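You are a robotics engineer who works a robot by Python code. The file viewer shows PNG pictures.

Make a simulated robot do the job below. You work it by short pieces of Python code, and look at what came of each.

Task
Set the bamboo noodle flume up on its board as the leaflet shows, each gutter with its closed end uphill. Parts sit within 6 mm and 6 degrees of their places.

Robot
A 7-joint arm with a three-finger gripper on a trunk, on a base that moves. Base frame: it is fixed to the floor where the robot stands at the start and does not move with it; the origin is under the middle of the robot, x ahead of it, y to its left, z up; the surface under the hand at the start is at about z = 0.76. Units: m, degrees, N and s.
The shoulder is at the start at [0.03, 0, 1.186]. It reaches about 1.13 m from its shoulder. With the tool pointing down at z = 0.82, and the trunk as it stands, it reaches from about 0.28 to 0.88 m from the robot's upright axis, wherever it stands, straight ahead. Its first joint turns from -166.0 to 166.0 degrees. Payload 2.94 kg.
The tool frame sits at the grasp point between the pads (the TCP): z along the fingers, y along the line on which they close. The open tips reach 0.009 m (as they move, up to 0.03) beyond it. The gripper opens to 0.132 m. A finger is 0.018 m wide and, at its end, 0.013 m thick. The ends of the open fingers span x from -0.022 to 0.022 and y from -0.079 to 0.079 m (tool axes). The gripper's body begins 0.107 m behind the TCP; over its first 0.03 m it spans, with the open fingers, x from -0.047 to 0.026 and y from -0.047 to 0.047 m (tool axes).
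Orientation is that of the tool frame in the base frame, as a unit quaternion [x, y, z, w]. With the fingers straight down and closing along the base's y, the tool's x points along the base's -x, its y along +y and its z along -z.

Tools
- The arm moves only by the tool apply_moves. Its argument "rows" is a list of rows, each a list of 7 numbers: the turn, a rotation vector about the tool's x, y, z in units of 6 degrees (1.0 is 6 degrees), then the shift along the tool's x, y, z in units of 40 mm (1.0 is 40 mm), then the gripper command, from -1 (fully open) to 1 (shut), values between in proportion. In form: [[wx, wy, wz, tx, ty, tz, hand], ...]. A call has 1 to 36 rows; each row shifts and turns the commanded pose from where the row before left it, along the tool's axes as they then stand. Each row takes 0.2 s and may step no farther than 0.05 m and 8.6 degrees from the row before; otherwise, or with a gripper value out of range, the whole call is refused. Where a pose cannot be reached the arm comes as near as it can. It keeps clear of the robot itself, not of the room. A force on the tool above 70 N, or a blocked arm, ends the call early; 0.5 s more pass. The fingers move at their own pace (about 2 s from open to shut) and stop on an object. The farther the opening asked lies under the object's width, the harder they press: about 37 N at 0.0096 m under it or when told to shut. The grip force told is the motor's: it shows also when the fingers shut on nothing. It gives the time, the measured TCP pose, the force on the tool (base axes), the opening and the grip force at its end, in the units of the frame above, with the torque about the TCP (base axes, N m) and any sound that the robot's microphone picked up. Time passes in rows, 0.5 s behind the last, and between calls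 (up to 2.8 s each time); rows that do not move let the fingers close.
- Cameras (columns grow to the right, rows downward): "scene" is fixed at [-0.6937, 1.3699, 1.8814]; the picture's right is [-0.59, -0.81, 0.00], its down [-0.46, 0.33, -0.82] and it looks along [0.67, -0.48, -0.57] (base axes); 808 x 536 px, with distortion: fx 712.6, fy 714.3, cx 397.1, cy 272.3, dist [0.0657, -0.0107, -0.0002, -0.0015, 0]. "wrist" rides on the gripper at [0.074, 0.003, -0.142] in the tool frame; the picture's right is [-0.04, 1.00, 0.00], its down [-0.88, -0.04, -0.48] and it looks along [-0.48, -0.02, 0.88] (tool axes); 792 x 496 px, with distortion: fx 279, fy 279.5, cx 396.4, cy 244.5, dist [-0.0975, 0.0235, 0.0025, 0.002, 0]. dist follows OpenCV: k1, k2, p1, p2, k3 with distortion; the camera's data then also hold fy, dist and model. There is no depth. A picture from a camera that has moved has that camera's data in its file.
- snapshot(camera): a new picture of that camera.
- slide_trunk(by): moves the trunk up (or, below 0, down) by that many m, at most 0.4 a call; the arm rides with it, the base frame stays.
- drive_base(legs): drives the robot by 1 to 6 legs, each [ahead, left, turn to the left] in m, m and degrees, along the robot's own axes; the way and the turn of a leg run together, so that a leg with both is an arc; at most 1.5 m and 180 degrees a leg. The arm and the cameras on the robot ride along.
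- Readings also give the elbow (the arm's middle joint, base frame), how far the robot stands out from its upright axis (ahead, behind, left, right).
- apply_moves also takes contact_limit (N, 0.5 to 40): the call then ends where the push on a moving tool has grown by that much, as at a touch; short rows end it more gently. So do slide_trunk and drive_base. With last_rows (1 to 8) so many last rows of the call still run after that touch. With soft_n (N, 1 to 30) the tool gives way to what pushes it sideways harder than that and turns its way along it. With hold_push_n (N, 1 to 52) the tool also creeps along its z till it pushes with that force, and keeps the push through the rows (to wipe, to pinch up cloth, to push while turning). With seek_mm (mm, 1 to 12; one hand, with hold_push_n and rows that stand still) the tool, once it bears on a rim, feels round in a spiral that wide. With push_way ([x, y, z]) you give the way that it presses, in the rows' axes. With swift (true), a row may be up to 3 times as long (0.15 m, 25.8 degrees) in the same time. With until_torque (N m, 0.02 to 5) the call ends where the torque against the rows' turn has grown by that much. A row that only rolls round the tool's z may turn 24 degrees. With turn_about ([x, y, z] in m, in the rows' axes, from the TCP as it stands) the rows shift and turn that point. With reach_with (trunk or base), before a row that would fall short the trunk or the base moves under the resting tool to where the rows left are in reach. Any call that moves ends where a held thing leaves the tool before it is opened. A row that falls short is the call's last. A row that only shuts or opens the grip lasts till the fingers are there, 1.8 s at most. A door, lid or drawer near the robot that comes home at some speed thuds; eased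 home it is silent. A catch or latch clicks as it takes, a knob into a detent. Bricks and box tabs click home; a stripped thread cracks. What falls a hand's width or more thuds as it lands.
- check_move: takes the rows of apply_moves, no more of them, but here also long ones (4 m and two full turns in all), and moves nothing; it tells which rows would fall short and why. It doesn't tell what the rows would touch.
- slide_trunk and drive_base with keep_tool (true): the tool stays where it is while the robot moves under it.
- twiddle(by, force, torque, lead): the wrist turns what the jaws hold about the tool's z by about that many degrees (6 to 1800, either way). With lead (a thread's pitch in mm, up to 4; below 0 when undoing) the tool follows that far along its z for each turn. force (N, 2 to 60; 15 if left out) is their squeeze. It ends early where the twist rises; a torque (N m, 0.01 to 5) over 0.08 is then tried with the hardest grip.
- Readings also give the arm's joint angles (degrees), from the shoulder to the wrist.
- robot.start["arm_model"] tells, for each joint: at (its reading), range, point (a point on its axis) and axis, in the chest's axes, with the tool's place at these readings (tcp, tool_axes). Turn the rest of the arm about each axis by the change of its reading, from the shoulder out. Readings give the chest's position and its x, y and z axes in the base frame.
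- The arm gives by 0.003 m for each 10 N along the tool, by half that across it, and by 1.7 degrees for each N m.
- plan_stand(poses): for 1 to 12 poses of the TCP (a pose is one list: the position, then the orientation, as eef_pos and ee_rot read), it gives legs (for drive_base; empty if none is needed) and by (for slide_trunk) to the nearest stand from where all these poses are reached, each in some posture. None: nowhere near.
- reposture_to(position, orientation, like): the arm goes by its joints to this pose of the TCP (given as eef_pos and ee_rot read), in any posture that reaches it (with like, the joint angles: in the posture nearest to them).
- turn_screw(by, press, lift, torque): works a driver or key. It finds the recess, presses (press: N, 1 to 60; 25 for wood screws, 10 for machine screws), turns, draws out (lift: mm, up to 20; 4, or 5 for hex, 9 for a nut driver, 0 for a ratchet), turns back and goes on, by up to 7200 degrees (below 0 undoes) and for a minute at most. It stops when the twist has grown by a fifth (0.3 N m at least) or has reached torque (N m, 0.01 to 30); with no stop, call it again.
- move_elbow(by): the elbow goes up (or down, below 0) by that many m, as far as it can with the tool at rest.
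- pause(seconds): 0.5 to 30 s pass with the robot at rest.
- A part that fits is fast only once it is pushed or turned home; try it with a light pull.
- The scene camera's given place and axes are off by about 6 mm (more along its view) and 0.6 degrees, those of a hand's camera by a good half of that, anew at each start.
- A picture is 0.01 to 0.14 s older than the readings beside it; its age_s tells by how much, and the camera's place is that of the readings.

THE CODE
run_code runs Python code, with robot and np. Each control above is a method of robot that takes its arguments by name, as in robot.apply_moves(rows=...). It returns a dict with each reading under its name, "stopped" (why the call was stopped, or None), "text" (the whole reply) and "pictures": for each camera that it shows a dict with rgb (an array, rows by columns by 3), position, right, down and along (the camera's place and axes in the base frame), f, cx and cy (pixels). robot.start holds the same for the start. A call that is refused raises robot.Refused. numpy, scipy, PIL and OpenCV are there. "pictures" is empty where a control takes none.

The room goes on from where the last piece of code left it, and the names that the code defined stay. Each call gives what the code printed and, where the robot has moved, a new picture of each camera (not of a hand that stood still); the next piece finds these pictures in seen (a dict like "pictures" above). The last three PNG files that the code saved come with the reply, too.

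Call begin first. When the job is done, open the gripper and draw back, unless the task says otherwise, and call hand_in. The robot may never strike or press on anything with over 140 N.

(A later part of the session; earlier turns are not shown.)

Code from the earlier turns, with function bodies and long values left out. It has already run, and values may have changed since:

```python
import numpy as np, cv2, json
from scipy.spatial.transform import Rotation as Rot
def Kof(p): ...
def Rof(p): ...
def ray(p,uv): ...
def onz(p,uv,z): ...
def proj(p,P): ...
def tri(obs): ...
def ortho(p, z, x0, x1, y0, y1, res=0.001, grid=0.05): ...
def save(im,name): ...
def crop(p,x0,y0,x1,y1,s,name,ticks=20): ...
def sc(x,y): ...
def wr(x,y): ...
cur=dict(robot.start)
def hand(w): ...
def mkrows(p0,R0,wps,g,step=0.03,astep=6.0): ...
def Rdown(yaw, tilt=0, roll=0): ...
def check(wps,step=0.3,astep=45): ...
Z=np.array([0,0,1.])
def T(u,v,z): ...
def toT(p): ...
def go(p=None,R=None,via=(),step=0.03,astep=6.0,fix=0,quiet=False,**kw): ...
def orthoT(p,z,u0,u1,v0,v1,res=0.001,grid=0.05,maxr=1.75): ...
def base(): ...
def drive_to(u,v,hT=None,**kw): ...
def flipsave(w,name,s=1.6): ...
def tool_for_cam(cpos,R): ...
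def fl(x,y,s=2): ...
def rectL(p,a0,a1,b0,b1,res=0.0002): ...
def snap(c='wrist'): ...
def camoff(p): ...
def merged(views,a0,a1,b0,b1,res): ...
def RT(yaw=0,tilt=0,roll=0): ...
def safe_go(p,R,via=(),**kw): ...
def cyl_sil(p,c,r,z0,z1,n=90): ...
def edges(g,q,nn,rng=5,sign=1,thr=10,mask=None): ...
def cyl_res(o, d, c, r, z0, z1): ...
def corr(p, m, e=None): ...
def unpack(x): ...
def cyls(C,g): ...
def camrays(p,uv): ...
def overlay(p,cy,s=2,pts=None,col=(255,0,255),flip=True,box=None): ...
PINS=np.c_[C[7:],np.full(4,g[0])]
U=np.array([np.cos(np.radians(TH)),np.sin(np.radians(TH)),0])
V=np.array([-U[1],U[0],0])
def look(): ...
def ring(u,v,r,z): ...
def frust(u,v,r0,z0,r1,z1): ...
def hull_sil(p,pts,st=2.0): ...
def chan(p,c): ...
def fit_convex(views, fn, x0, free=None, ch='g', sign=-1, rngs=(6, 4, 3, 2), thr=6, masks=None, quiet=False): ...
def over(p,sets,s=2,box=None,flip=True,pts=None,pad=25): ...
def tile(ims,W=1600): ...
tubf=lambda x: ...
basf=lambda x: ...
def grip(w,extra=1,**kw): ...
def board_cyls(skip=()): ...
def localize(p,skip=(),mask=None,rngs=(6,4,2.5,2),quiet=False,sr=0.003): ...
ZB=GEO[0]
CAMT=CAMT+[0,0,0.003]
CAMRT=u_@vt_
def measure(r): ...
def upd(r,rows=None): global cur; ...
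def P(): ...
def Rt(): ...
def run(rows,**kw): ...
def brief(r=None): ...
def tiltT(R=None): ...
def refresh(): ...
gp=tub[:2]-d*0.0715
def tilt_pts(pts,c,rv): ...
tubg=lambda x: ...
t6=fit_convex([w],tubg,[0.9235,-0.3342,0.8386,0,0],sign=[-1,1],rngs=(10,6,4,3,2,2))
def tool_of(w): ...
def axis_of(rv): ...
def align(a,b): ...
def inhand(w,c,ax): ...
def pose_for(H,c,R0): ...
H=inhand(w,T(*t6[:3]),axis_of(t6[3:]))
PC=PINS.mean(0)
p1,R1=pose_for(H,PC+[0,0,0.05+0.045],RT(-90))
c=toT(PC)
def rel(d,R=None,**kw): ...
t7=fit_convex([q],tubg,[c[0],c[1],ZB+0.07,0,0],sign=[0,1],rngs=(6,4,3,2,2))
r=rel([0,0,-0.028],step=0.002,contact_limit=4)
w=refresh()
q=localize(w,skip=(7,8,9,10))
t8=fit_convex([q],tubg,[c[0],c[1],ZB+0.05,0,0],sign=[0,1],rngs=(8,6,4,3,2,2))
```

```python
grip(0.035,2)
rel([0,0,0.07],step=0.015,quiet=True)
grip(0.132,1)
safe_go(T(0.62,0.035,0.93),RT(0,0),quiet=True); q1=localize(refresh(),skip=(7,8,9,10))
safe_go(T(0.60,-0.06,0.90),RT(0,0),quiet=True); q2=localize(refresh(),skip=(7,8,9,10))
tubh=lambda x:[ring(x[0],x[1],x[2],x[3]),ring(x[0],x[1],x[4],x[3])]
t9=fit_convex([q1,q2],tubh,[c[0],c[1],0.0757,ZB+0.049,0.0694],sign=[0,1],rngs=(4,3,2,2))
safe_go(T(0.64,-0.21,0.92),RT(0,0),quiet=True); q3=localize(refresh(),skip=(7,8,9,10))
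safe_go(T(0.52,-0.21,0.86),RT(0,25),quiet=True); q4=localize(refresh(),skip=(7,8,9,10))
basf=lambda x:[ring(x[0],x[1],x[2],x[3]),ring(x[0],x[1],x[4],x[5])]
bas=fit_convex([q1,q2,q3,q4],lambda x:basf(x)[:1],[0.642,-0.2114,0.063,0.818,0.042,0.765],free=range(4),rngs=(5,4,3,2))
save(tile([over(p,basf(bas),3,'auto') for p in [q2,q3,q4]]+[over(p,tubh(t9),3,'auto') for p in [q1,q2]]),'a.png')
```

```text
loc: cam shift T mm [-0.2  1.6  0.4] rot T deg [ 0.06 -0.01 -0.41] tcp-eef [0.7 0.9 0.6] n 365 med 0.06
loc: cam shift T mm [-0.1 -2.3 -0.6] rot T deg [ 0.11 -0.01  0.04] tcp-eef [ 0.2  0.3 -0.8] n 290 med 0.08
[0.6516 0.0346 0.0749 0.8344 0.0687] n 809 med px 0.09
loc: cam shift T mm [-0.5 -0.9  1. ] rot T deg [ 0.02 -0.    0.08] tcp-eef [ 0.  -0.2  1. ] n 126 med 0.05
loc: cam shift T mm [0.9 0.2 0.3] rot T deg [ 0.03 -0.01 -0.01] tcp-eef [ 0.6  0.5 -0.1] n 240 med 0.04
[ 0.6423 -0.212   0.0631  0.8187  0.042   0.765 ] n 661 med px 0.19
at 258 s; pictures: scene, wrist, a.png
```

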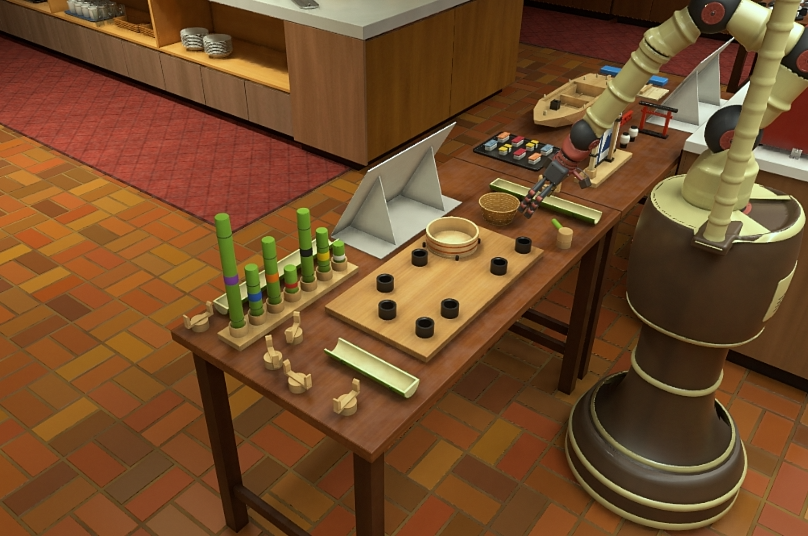

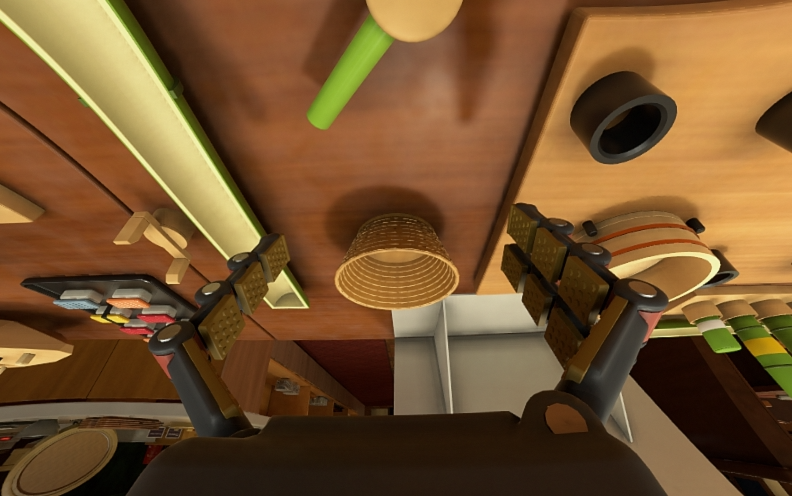

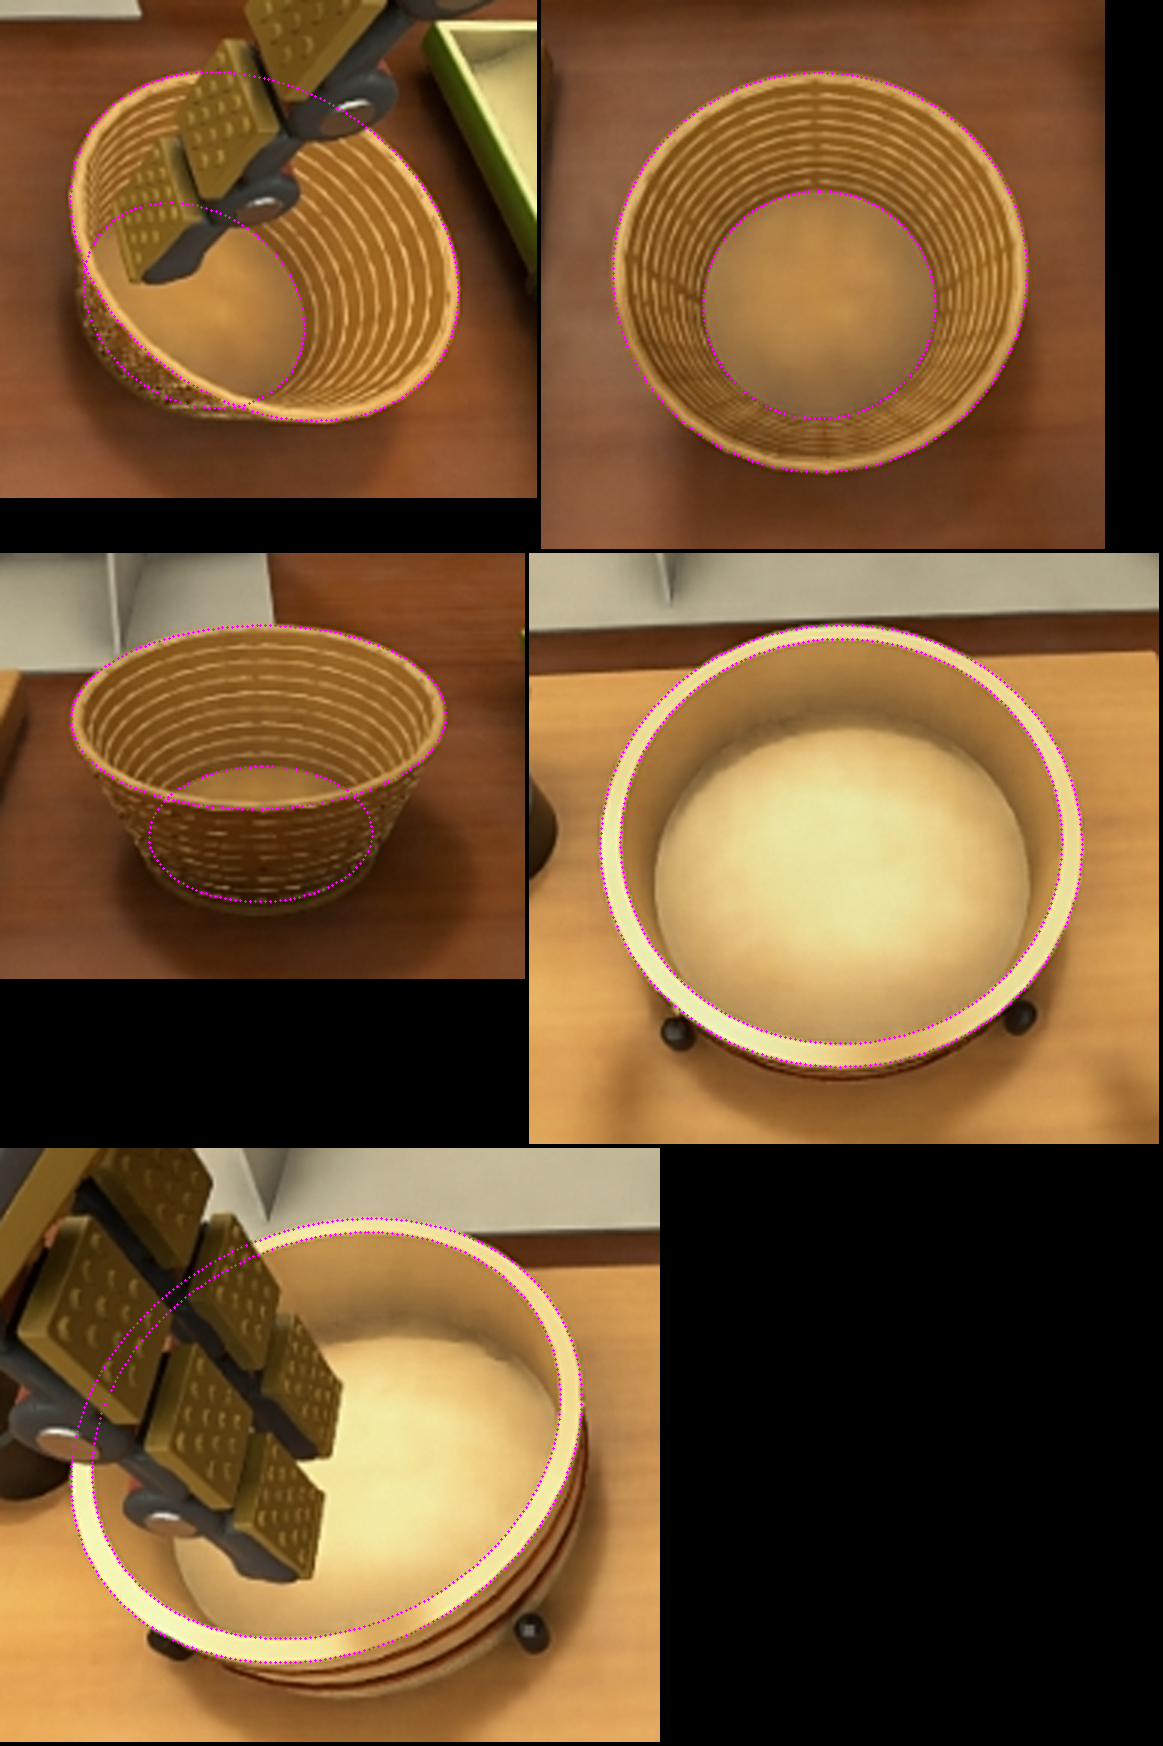

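```python
TUB=t9.copy()
safe_go(T(bas[0],bas[1],0.845),RT(0,0),via=[(T(0.58,-0.21,0.89),RT(0,10))],fix=1)
w=refresh(); tp,tR=tool_of(w)
b2=fit_convex([w],lambda x:basf(x)[:1],bas,free=[0,1],rngs=(8,5,3,2))
d=T(b2[0],b2[1],0)-tp; d[2]=0; print('offset mm',np.round(toT(d)*1000,1))
assert np.linalg.norm(d)<0.004
rel(d+[0,0,-0.01],step=0.005)
r=go(np.r_[P()[:2],bas[3]-0.002],RT(0,0),step=0.002,contact_limit=2.5)
w=refresh(); b2=fit_convex([w],lambda x:basf(x)[:1],bas,free=[0,1,3],rngs=(8,5,3,2)); print(np.round(toT(tool_of(w)[0]),4))
save(over(w,basf(b2),2),'a.png')
```

```text
T [ 0.6421 -0.2119  0.8459] F [-0.2  0.2  0.2] tq [ 0.01 -0.02 -0.01] w 0.1319 gf 0.1 J [-8.0, 39.1, 11.9, 100.9, 0.2, 27.6, 8.0]
   err mm 0.9 deg 0.09
[ 0.6435 -0.212   0.0631  0.8187  0.042   0.765 ] n 286 med px 0.22
offset mm [ 0.7 -1.2  0. ]
T [ 0.6425 -0.212   0.836 ] F [ 0.1 -0.1 -0.5] tq [0.   0.01 0.01] w 0.1319 gf 0.1 J [-7.9, 40.0, 12.2, 100.4, 0.2, 26.9, 7.9]
   err mm 0.8 deg 0.04
T [ 0.6421 -0.2118  0.8171] F [-0.9 -0.2  0.4] tq [ 0.04  0.02 -0.03] w 0.1319 gf 0.0 J [-7.9, 41.6, 12.9, 99.6, 0.3, 25.4, 7.9]
   err mm 0.6 deg 0.07
[ 0.6428 -0.2121  0.0631  0.8185  0.042   0.765 ] n 267 med px 0.16
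[ 0.6424 -0.212   0.8178]
at 266 s; pictures: scene, wrist, a.png
```

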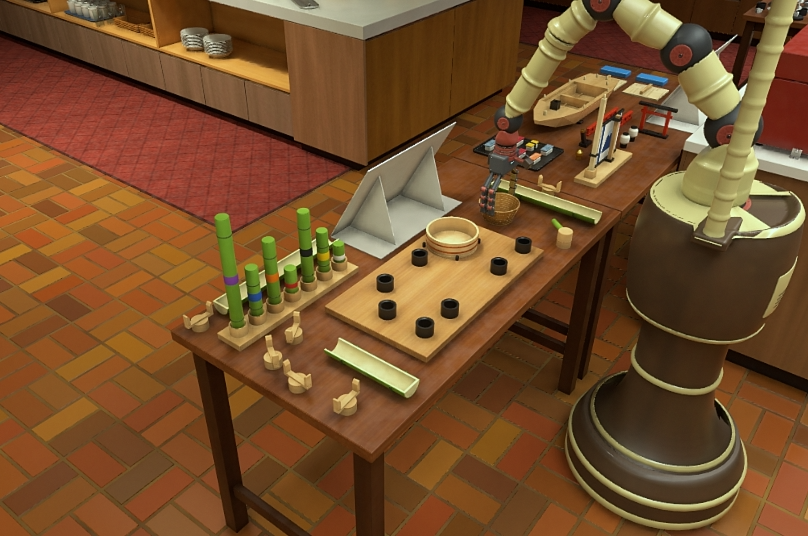

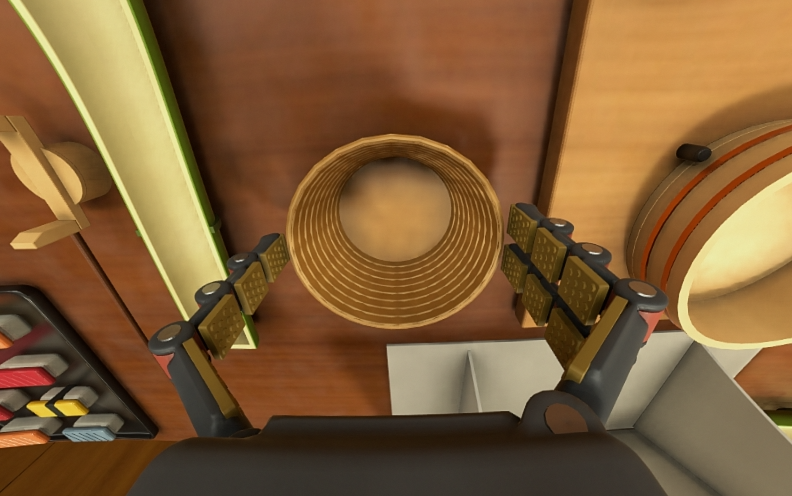

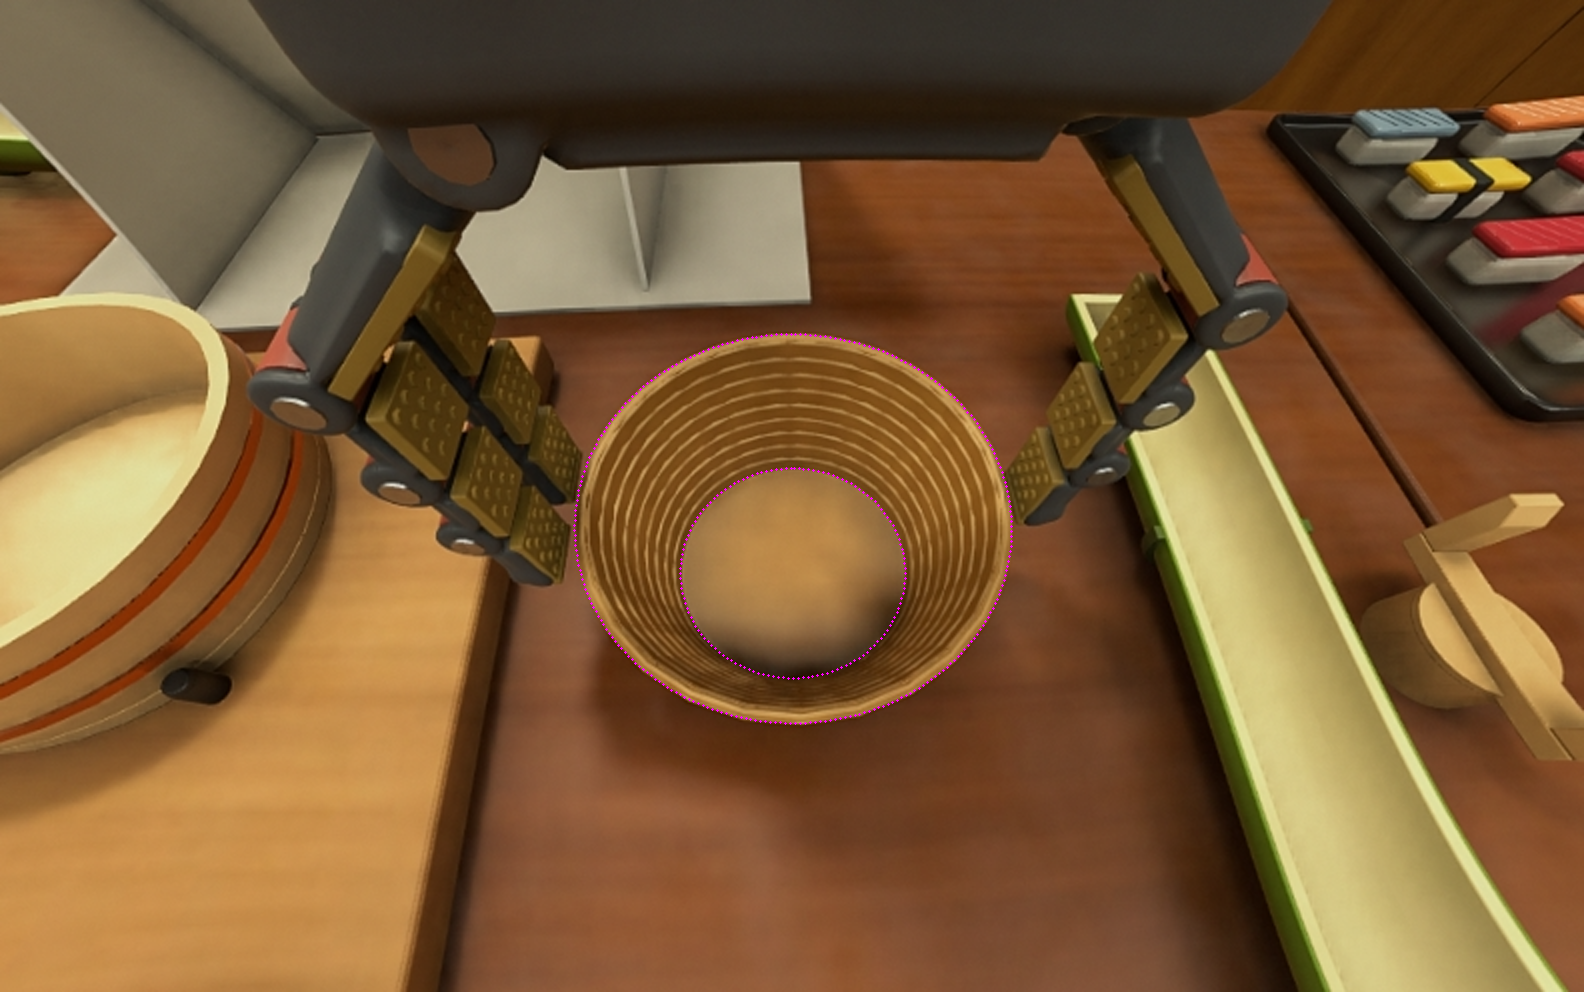

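```python
grip(0.120,3); brief()
rel([0,0,0.02],step=0.005)
w=refresh()
basg=lambda x:[tilt_pts(ring(x[0],x[1],r,x[2]+dz),T(x[0],x[1],x[2]),x[3:5]) for r,dz in ((0.0631,0),(0.042,-0.0537))]
b3=fit_convex([w],basg,[b2[0],b2[1],0.8385,0,0],sign=[-1,0],rngs=(8,5,3,2)); print(np.degrees(b3[3:]))
H=inhand(w,T(*b3[:3]),axis_of(b3[3:])); print(H)
save(over(w,basg(b3),2),'a.png')
```

```text
T [ 0.6418 -0.2118  0.8174] F [ 0.1 -1.   2.1] tq [-0.04  0.01  0.02] w 0.1246 gf 14.4 J [-7.9, 41.6, 12.9, 99.6, 0.0, 25.4, 8.1]
T [ 0.6417 -0.2123  0.8379] F [ 0.5 -0.3  0. ] tq [-0.03 -0.02  0.  ] w 0.1246 gf 13.6 J [-7.9, 39.6, 12.5, 100.4, 0.1, 27.0, 7.9]
   err mm 0.7 deg 0.02
[ 0.6419 -0.2118  0.8373 -0.0016 -0.0046] n 475 med px 0.19
[-0.08940909 -0.2612223 ]
(array([-0.00104487,  0.00033073, -0.0003772 ]), array([ 0.00147084,  0.00131919, -0.99999805]))
at 269 s; pictures: scene, wrist, a.png
```

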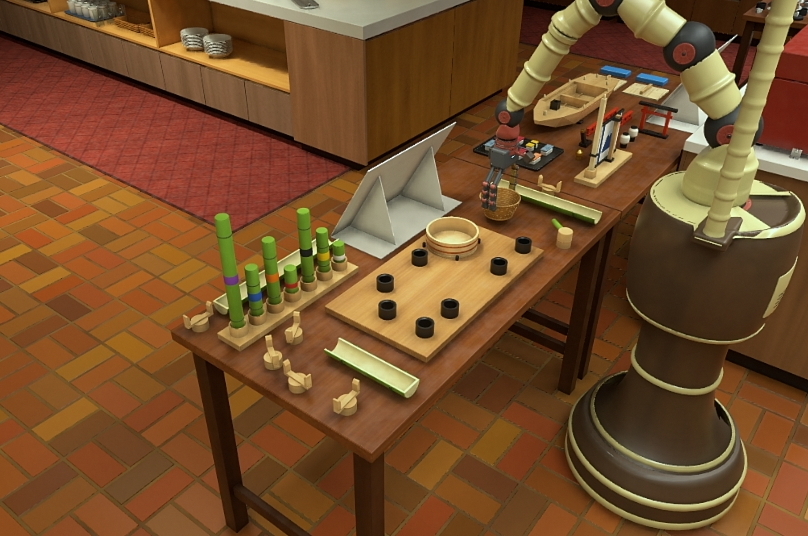

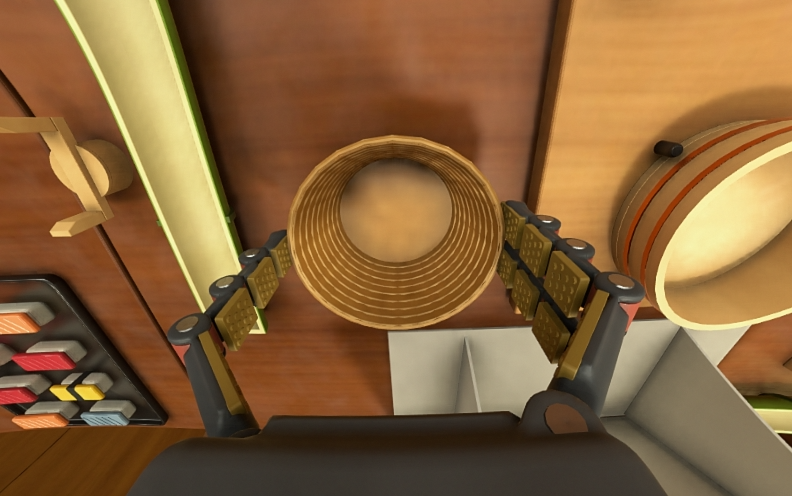

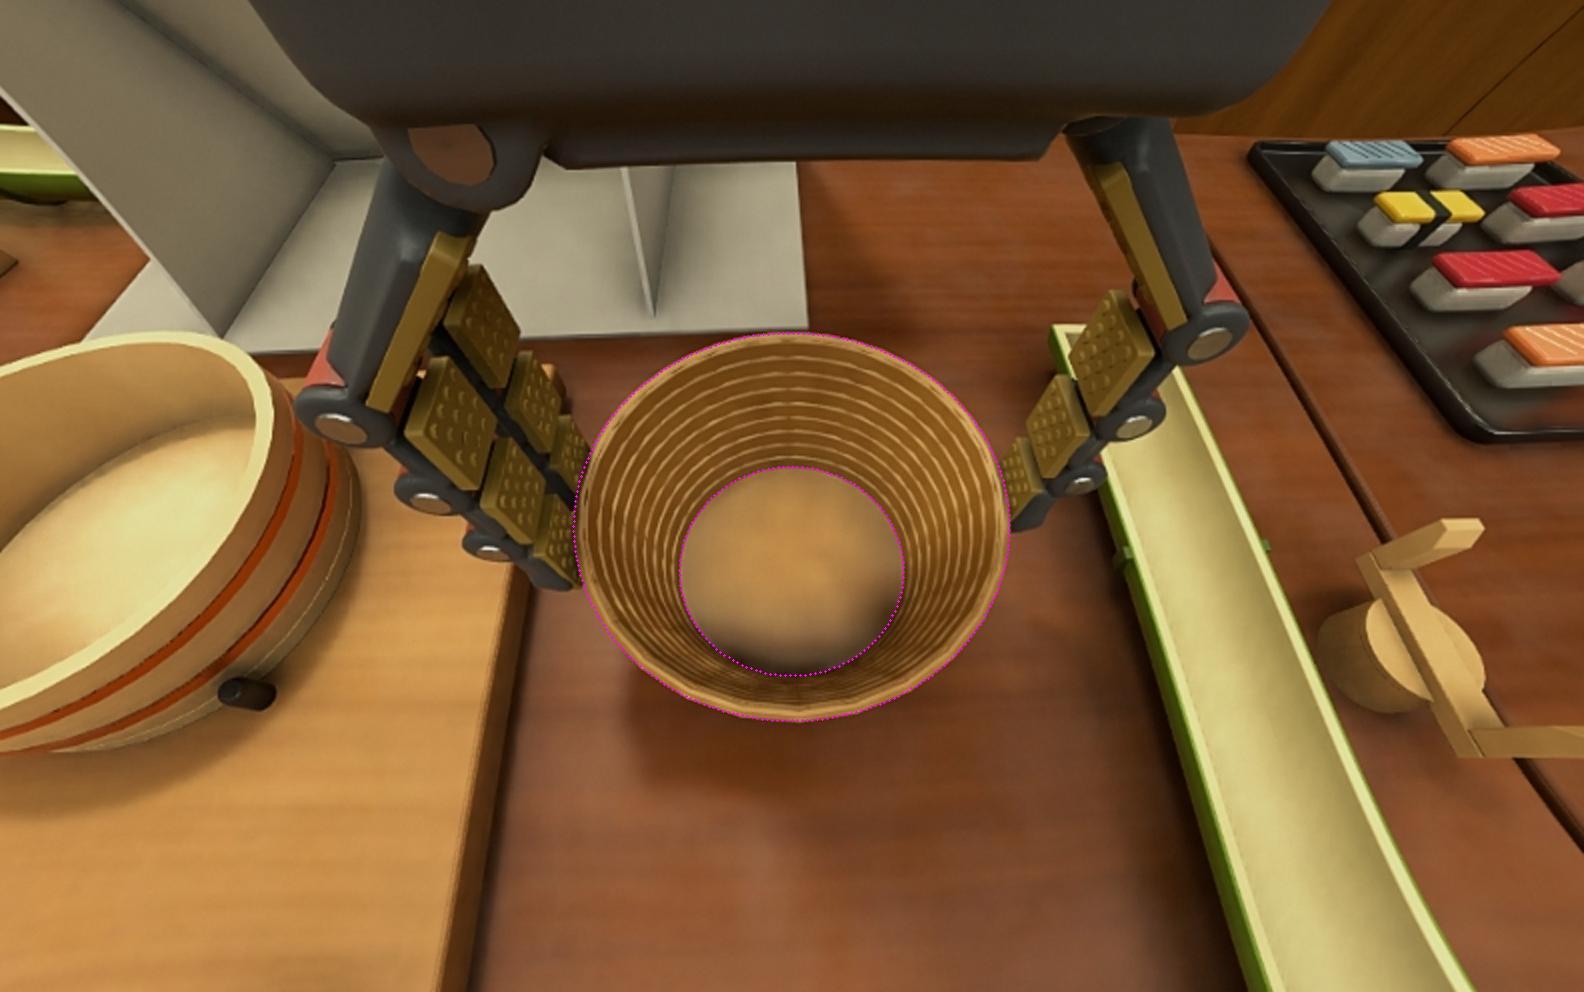

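```python
tc=np.array([(TUB[0]+c[0])/2,(TUB[1]+c[1])/2])
p1,R1=pose_for(H,T(tc[0],tc[1],0.875),RT(0))
safe_go(p1,R1,via=[(np.r_[P()[:2],0.925],R1),(np.r_[p1[:2],0.925],R1)],step=0.02)
w=refresh(); q=localize(w,skip=(6,7,8,9,10))
b4=fit_convex([q],basg,[tc[0],tc[1],0.875,0,0],sign=[0,0],rngs=(5,3,2)); print(np.degrees(b4[3:]))
t10=fit_convex([q],tubh,TUB,free=[0,1],sign=[0,1],rngs=(4,3,2,2))
d=T(tc[0]-b4[0],tc[1]-b4[1],0); assert np.linalg.norm(d)<0.005
rel(d+[0,0,-0.01],step=0.005)
r=rel([0,0,-0.025],step=0.002,contact_limit=2.5)
w=refresh(); q=localize(w,skip=(6,7,8,9,10))
b4=fit_convex([q],basg,[tc[0],tc[1],P()[2],0,0],sign=[0,0],rngs=(5,3,2)); print(np.degrees(b4[3:]))
save(over(q,basg(b4),2),'a.png')
```

```text
T [0.6513 0.0347 0.8752] F [-0.3 -0.3  0.4] tq [-0.03  0.01 -0.01] w 0.1246 gf 13.5 J [-29.3, 44.8, 9.3, 85.7, 0.0, 39.7, 29.5]
   err mm 0.7 deg 0.11
loc: cam shift T mm [ 0.9 -0.5 -1. ] rot T deg [-0.02  0.   -0.01] tcp-eef [-0.1  0.3 -1.4] n 120 med 0.06
[ 0.6527  0.0356  0.8731 -0.0024 -0.0076] n 466 med px 0.39
[-0.13495976 -0.43614942]
[0.652  0.0343 0.0749 0.8344 0.0687] n 533 med px 0.32
T [0.6503 0.0342 0.8651] F [ 0.7 -0.5 -0.5] tq [-0.03  0.02  0.02] w 0.1246 gf 13.8 J [-29.2, 45.5, 9.7, 85.4, 0.0, 39.0, 29.4]
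   err mm 0.2 deg 0.00
STOPPED stopped in row 11: the force on the tool changed by as much as was asked; the commanded pose now lies on the row's line, as far along as the tool got
T [0.6504 0.0336 0.8495] F [-0.4 -0.6  0.1] tq [ 0.    0.   -0.04] w 0.1246 gf 13.8 J [-29.3, 46.9, 10.2, 84.6, -0.1, 37.8, 29.5]
   err mm 9.4 deg 0.00
loc: cam shift T mm [-0.1  0.2  0. ] rot T deg [-0.  0.  0.] tcp-eef [ 0.5  1.2 -1.7] n 119 med 0.05
[ 0.6522  0.0352  0.8483 -0.0017 -0.0027] n 464 med px 0.17
[-0.09803124 -0.15476669]
at 277 s; pictures: scene, wrist, a.png
```

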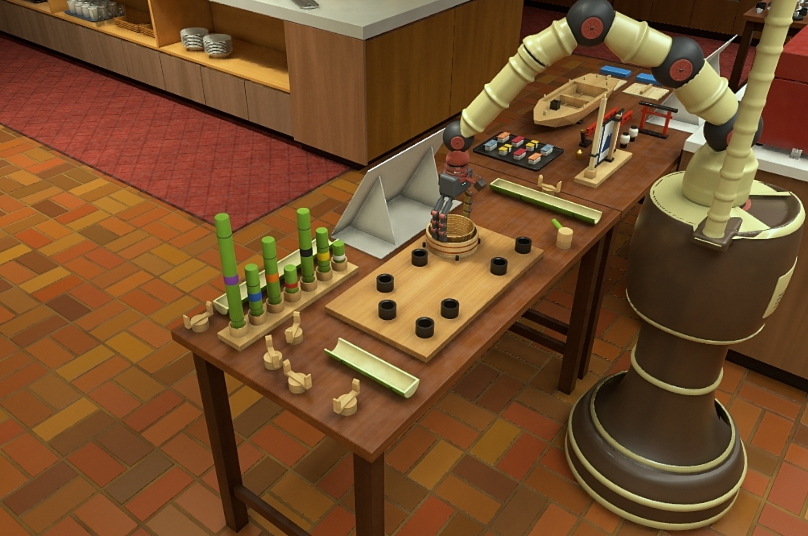

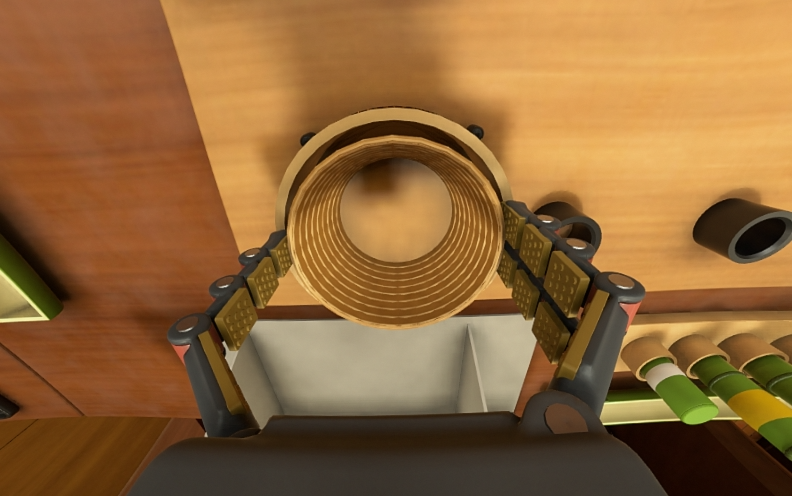

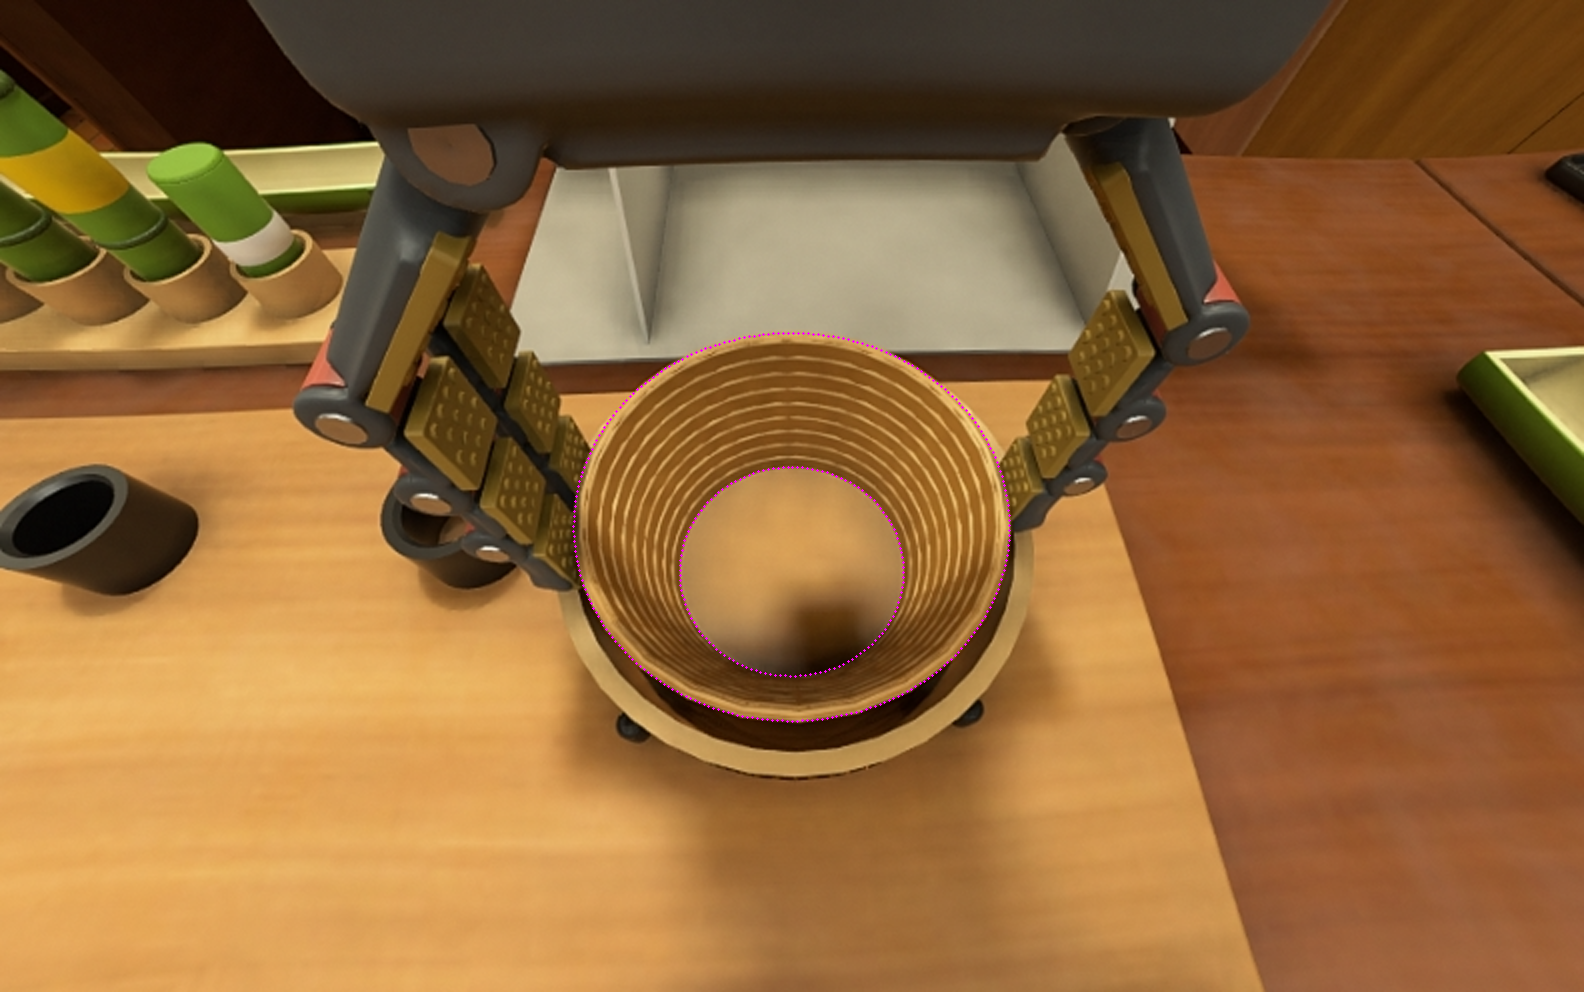

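```python
grip(0.132,2)
rel([0,0,0.03],step=0.008,quiet=True)
go(T(0.60,0.035,0.94),RT(0),quiet=True)
q=localize(refresh(),skip=(7,8,9,10))
BAS=fit_convex([q],basg,[tc[0],tc[1],0.8483,0,0],sign=[0,0],rngs=(5,3,2))
go(T(0.52,-0.2,1.15),RT(0),quiet=True)
drive_to(0.065,0.42,0)
print(cur['stands out'])
PV=[]
for (u,v,z,yaw,tl) in [(0.60,0.42,1.10,0,10),(0.62,0.58,1.02,0,20),(0.62,0.34,0.98,0,20),(0.64,0.46,0.90,0,25),(0.55,0.60,0.95,0,0),(0.66,0.66,0.92,0,-5)]:
    r=safe_go(T(u,v,z),RT(yaw,tl),quiet=True)
    PV.append(localize(refresh(),skip=(7,8,9,10)))
flipsave(PV[1],'a.png',2);flipsave(PV[3],'b.png',2);flipsave(PV[4],'c.png',2)
```

```text
loc: cam shift T mm [-0.4 -1.6  0.1] rot T deg [ 0.05 -0.04  0.06] tcp-eef [0.6 0.5 0.1] n 520 med 0.05
[ 0.6508  0.0354  0.8506 -0.0019  0.0089] n 304 med px 0.38
T [ 0.5209 -0.2012  1.1531] F [ 0.6 -0.4  0.8] tq [-0.03 -0.    0.01] w 0.1318 gf 0.1 J [-11.3, 3.2, 6.7, 113.7, 0.3, 56.3, 11.3]
   err mm 3.4 deg 0.26
base T [0.067 0.407 0.   ] hT 0.1 stop None
[0.541, 0.302, 0.298, 0.27]
loc: cam shift T mm [ 0.9 -0.2  0.4] rot T deg [0.04 0.01 0.04] tcp-eef [-0.5 -0.4  0.3] n 380 med 0.06
loc: cam shift T mm [-0.6  1.2  1. ] rot T deg [-0.04  0.   -0.01] tcp-eef [0.5 1.7 0.6] n 217 med 0.07
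loc: cam shift T mm [-0.3 -0.9 -1.3] rot T deg [0.01 0.01 0.01] tcp-eef [ 0.4  1.7 -2.3] n 233 med 0.06
loc: cam shift T mm [ 0.8  1.2 -2.1] rot T deg [ 0.02 -0.01 -0.07] tcp-eef [ 2.3  0.8 -1.2] n 305 med 0.07
NOT REACHABLE: would fall short: row 2 (row 2: joint 5 at its end (1 is at the shoulder); short by 0.081 m and 12.0 degrees; another posture of the arm reaches the last pose; with reach_with the robot looks for a place from which the rows are in reach)
Traceback (most recent call last):
  File "code35", line 12, in <module>
    r=safe_go(T(u,v,z),RT(yaw,tl),quiet=True)
  File "code16", line 7, in safe_go
    print('NOT REACHABLE:',t); raise RuntimeError('reach')
                               ^^^^^^^^^^^^^^^^^^^^^^^^^^^
RuntimeError: reach
at 294 s; pictures: scene, wrist
```

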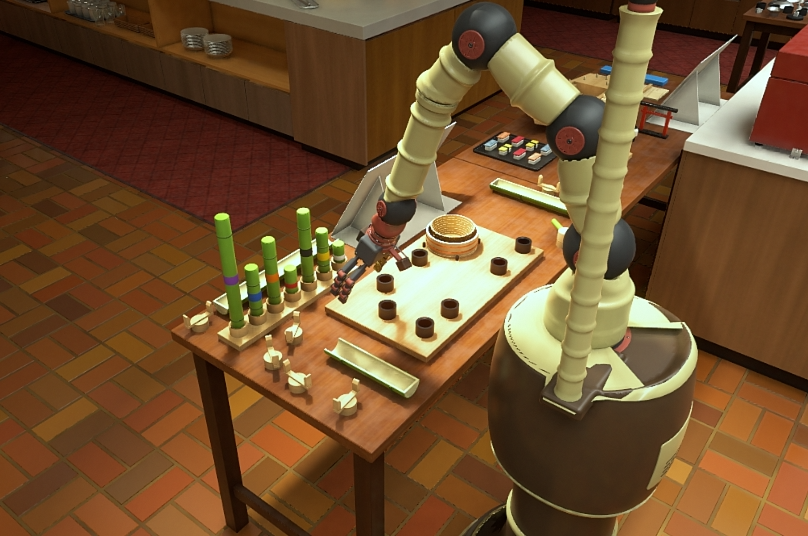

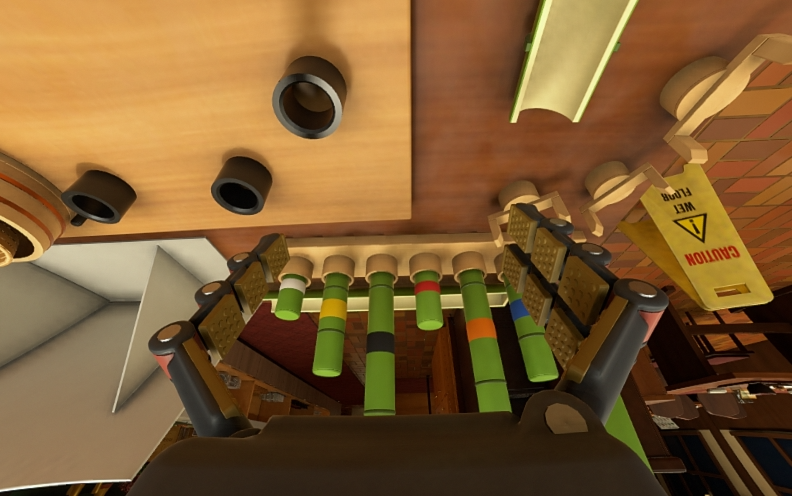

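```python
print(cur['joint angles'])
print(check([(T(0.64,0.46,0.92),RT(0,10))],0.02,4))
flipsave(PV[0],'a.png',2);flipsave(PV[1],'b.png',2)
```

```text
[-7.2, 16.9, 28.7, 115.3, 27.0, -6.8, -20.3]
would fall short: row 2, 3, 4 (row 2: the arm can't take that pose from this posture; short by 0.004 m and 3.0 degrees; another posture of the arm reaches the last pose; with reach_with the robot looks for a place from which the rows are in reach)
at 294 s; pictures: scene, wrist, a.png, b.png
```

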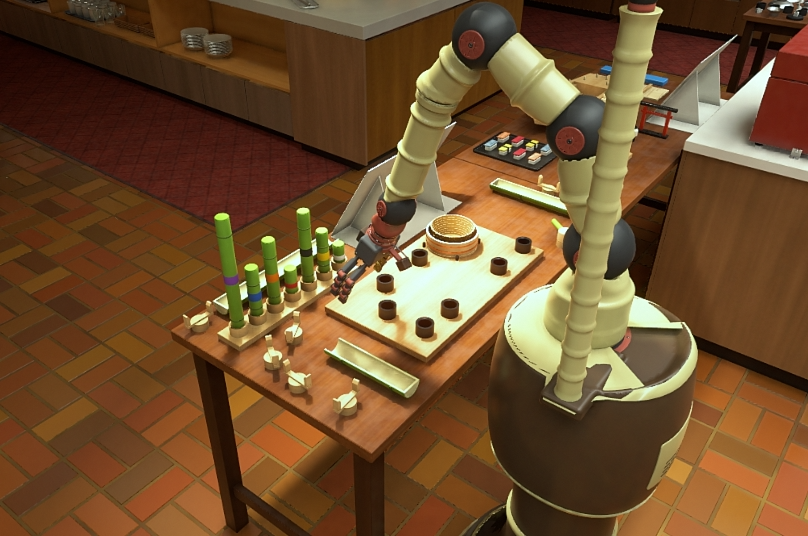

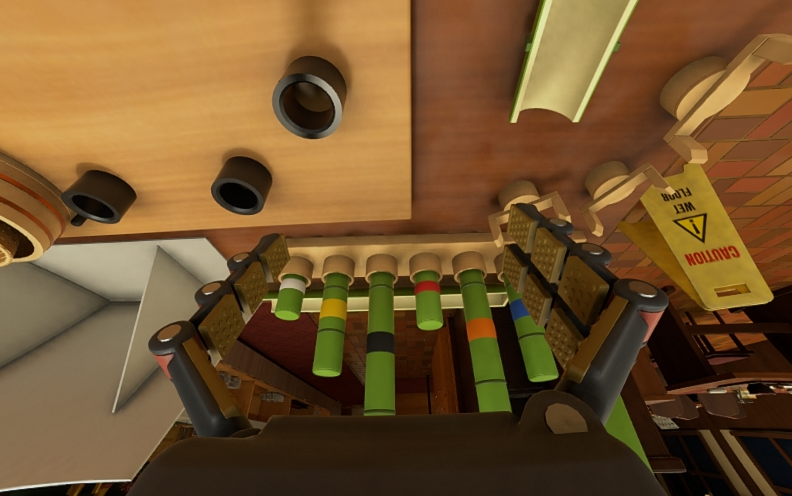

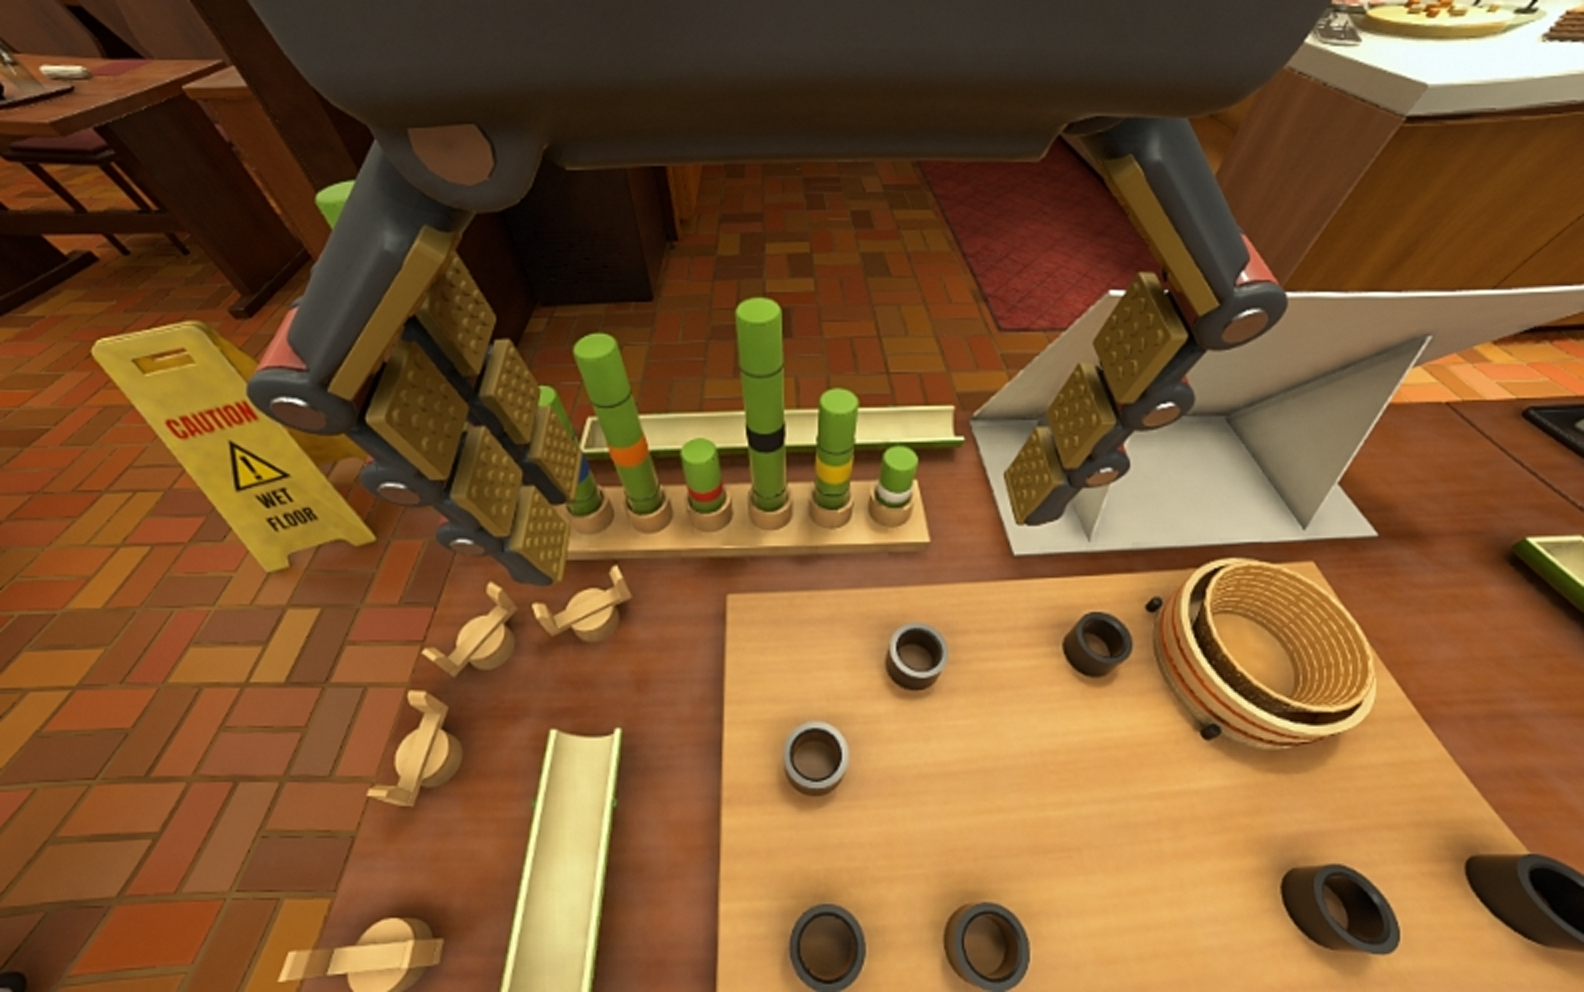

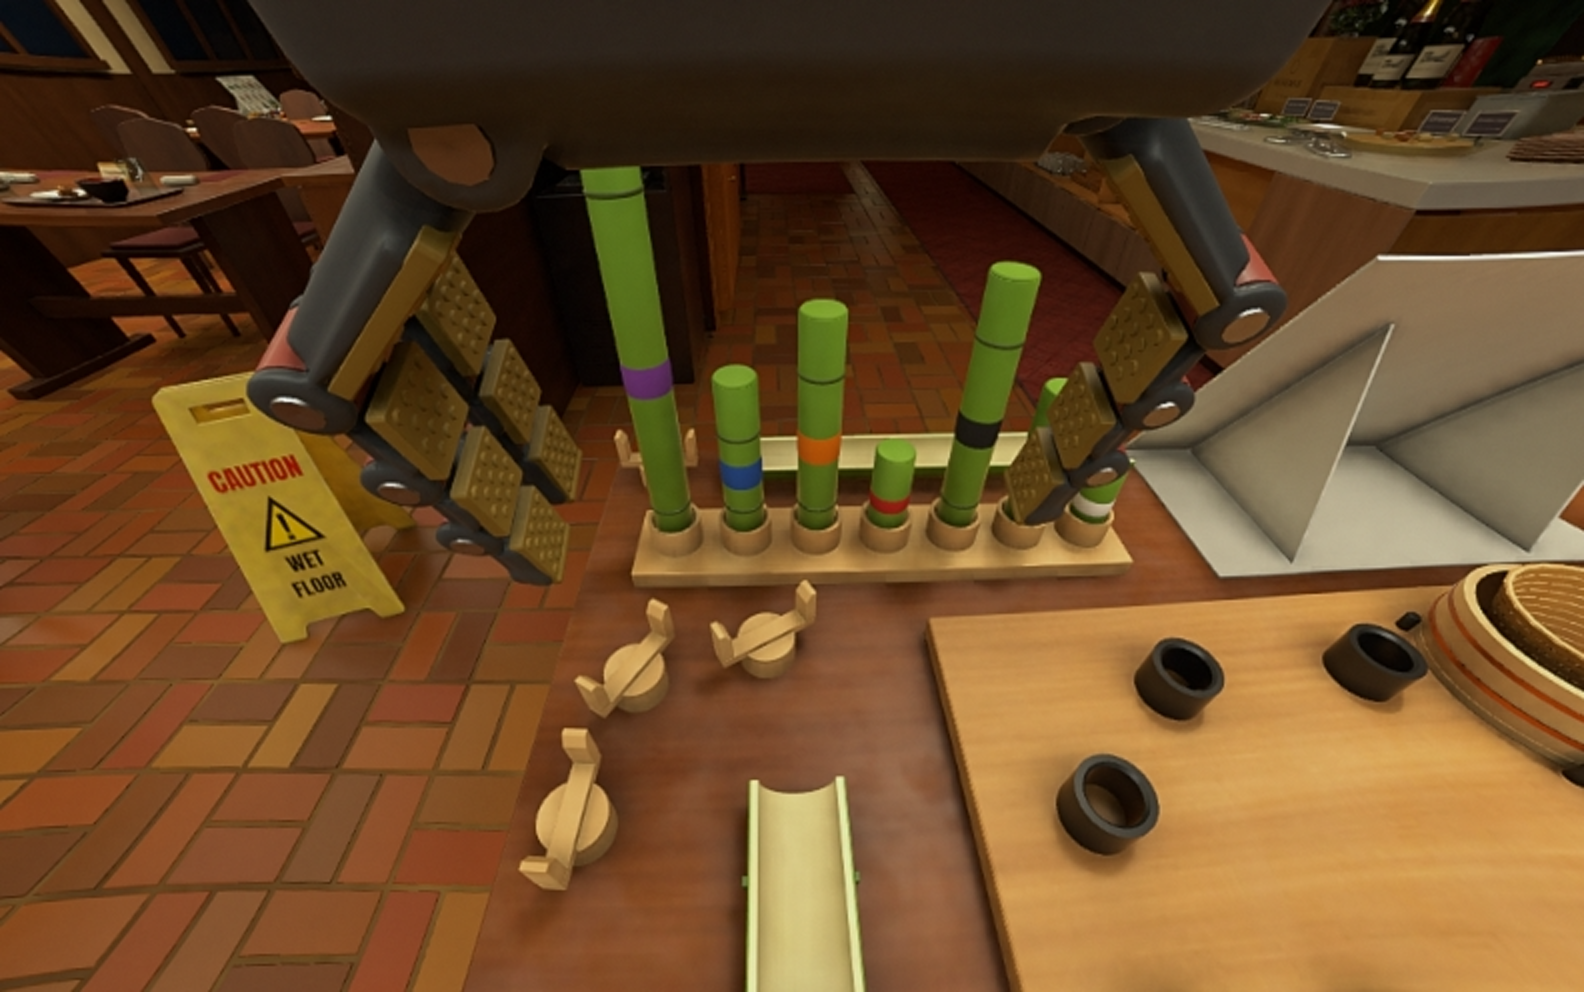

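```python
def reposture(p,R,like=None):
    r=robot.reposture_to(position=[float(a) for a in p],orientation=[float(a) for a in R.as_quat()],**({'like':like} if like else {})); upd(r); brief(); return r
reposture(T(0.60,0.46,0.97),RT(0,0),[-5,22,15,108,0,35,5])
for (u,v,z,yaw,tl) in [(0.55,0.60,0.95,0,0),(0.66,0.66,0.92,0,-5),(0.66,0.64,1.16,0,10),(0.70,0.36,1.08,0,0)]:
    r=safe_go(T(u,v,z),RT(yaw,tl),quiet=True)
    PV.append(localize(refresh(),skip=(7,8,9,10)))
tops={'black':[(0,759,310),(1,1014,272)],'orange':[(0,596,346),(1,822,309)],'red':[(0,700,449),(1,894,449)],'yellow':[(0,838,400)],'white':[(0,899,457)],'blue':[(1,735,375)]}
POST={}
for n,o in tops.items():
    if len(o)>1: X=toT(tri([(PV[k],fl(a,b)) for k,a,b in o])[0]); print(n,X); POST[n]=X
def onu(p,uv,u):
    d=toT(ray(p,uv)[0]);o=toT(p['position']); return o+d*(u-o[0])/d[0]
u0=np.mean([POST[n][0] for n in POST])
for n,o in tops.items():
    if len(o)==1: POST[n]=onu(PV[o[0][0]],fl(*o[0][1:]),u0); print(n,POST[n])
POST['purple']=np.array([u0,POST['blue'][1]+0.06,1.09])
flipsave(PV[6],'a.png',2);flipsave(PV[5],'b.png',2)
```

```text
T [0.6004 0.4597 0.9708] F [-0.8  0.5 -0.5] tq [ 0.02  0.02 -0.02] w 0.1318 gf 0.1 J [-6.2, 18.1, 15.7, 111.0, -0.1, 34.9, 6.0]
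loc: cam shift T mm [-0.5  0.4  0.5] rot T deg [-0.02  0.04 -0.04] tcp-eef [-0.1  1.3 -1.6] n 357 med 0.06
T [0.6568 0.658  0.9176] F [-0.  -0.1 -0.7] tq [ 0.04 -0.04  0.  ] w 0.1318 gf 0.0 J [-23.5, 36.3, 13.5, 90.1, 2.9, 44.4, 21.0]
   err mm 4.5 deg 0.20
loc: cam shift T mm [ 1.3  0.6 -0.5] rot T deg [0.04 0.23 0.06] tcp-eef [2.  1.7 0. ] n 298 med 0.05
loc: cam shift T mm [0.6 0.2 0.4] rot T deg [ 0.02 -0.01  0.03] tcp-eef [1.8 0.9 0.6] n 209 med 0.06
T [0.7031 0.3604 1.0804] F [0.7 1.5 0.8] tq [-0.01  0.    0.02] w 0.1318 gf 0.1 J [4.0, 22.2, 11.0, 92.2, -0.4, 54.3, -4.3]
   err mm 3.2 deg 0.54
loc: cam shift T mm [ 0.3 -0.3 -0.4] rot T deg [-0.02  0.01 -0.07] tcp-eef [ 1.7  0.8 -0.9] n 204 med 0.07
black [0.84097488 0.4323363  1.00797036]
orange [0.84320584 0.55303682 0.98295465]
red [0.84683934 0.49234423 0.8670539 ]
yellow [0.84367336 0.37242955 0.92073871]
white [0.84367336 0.31196378 0.84947126]
blue [0.84367336 0.61254553 0.93735133]
at 304 s; pictures: scene, wrist, a.png, b.png
```

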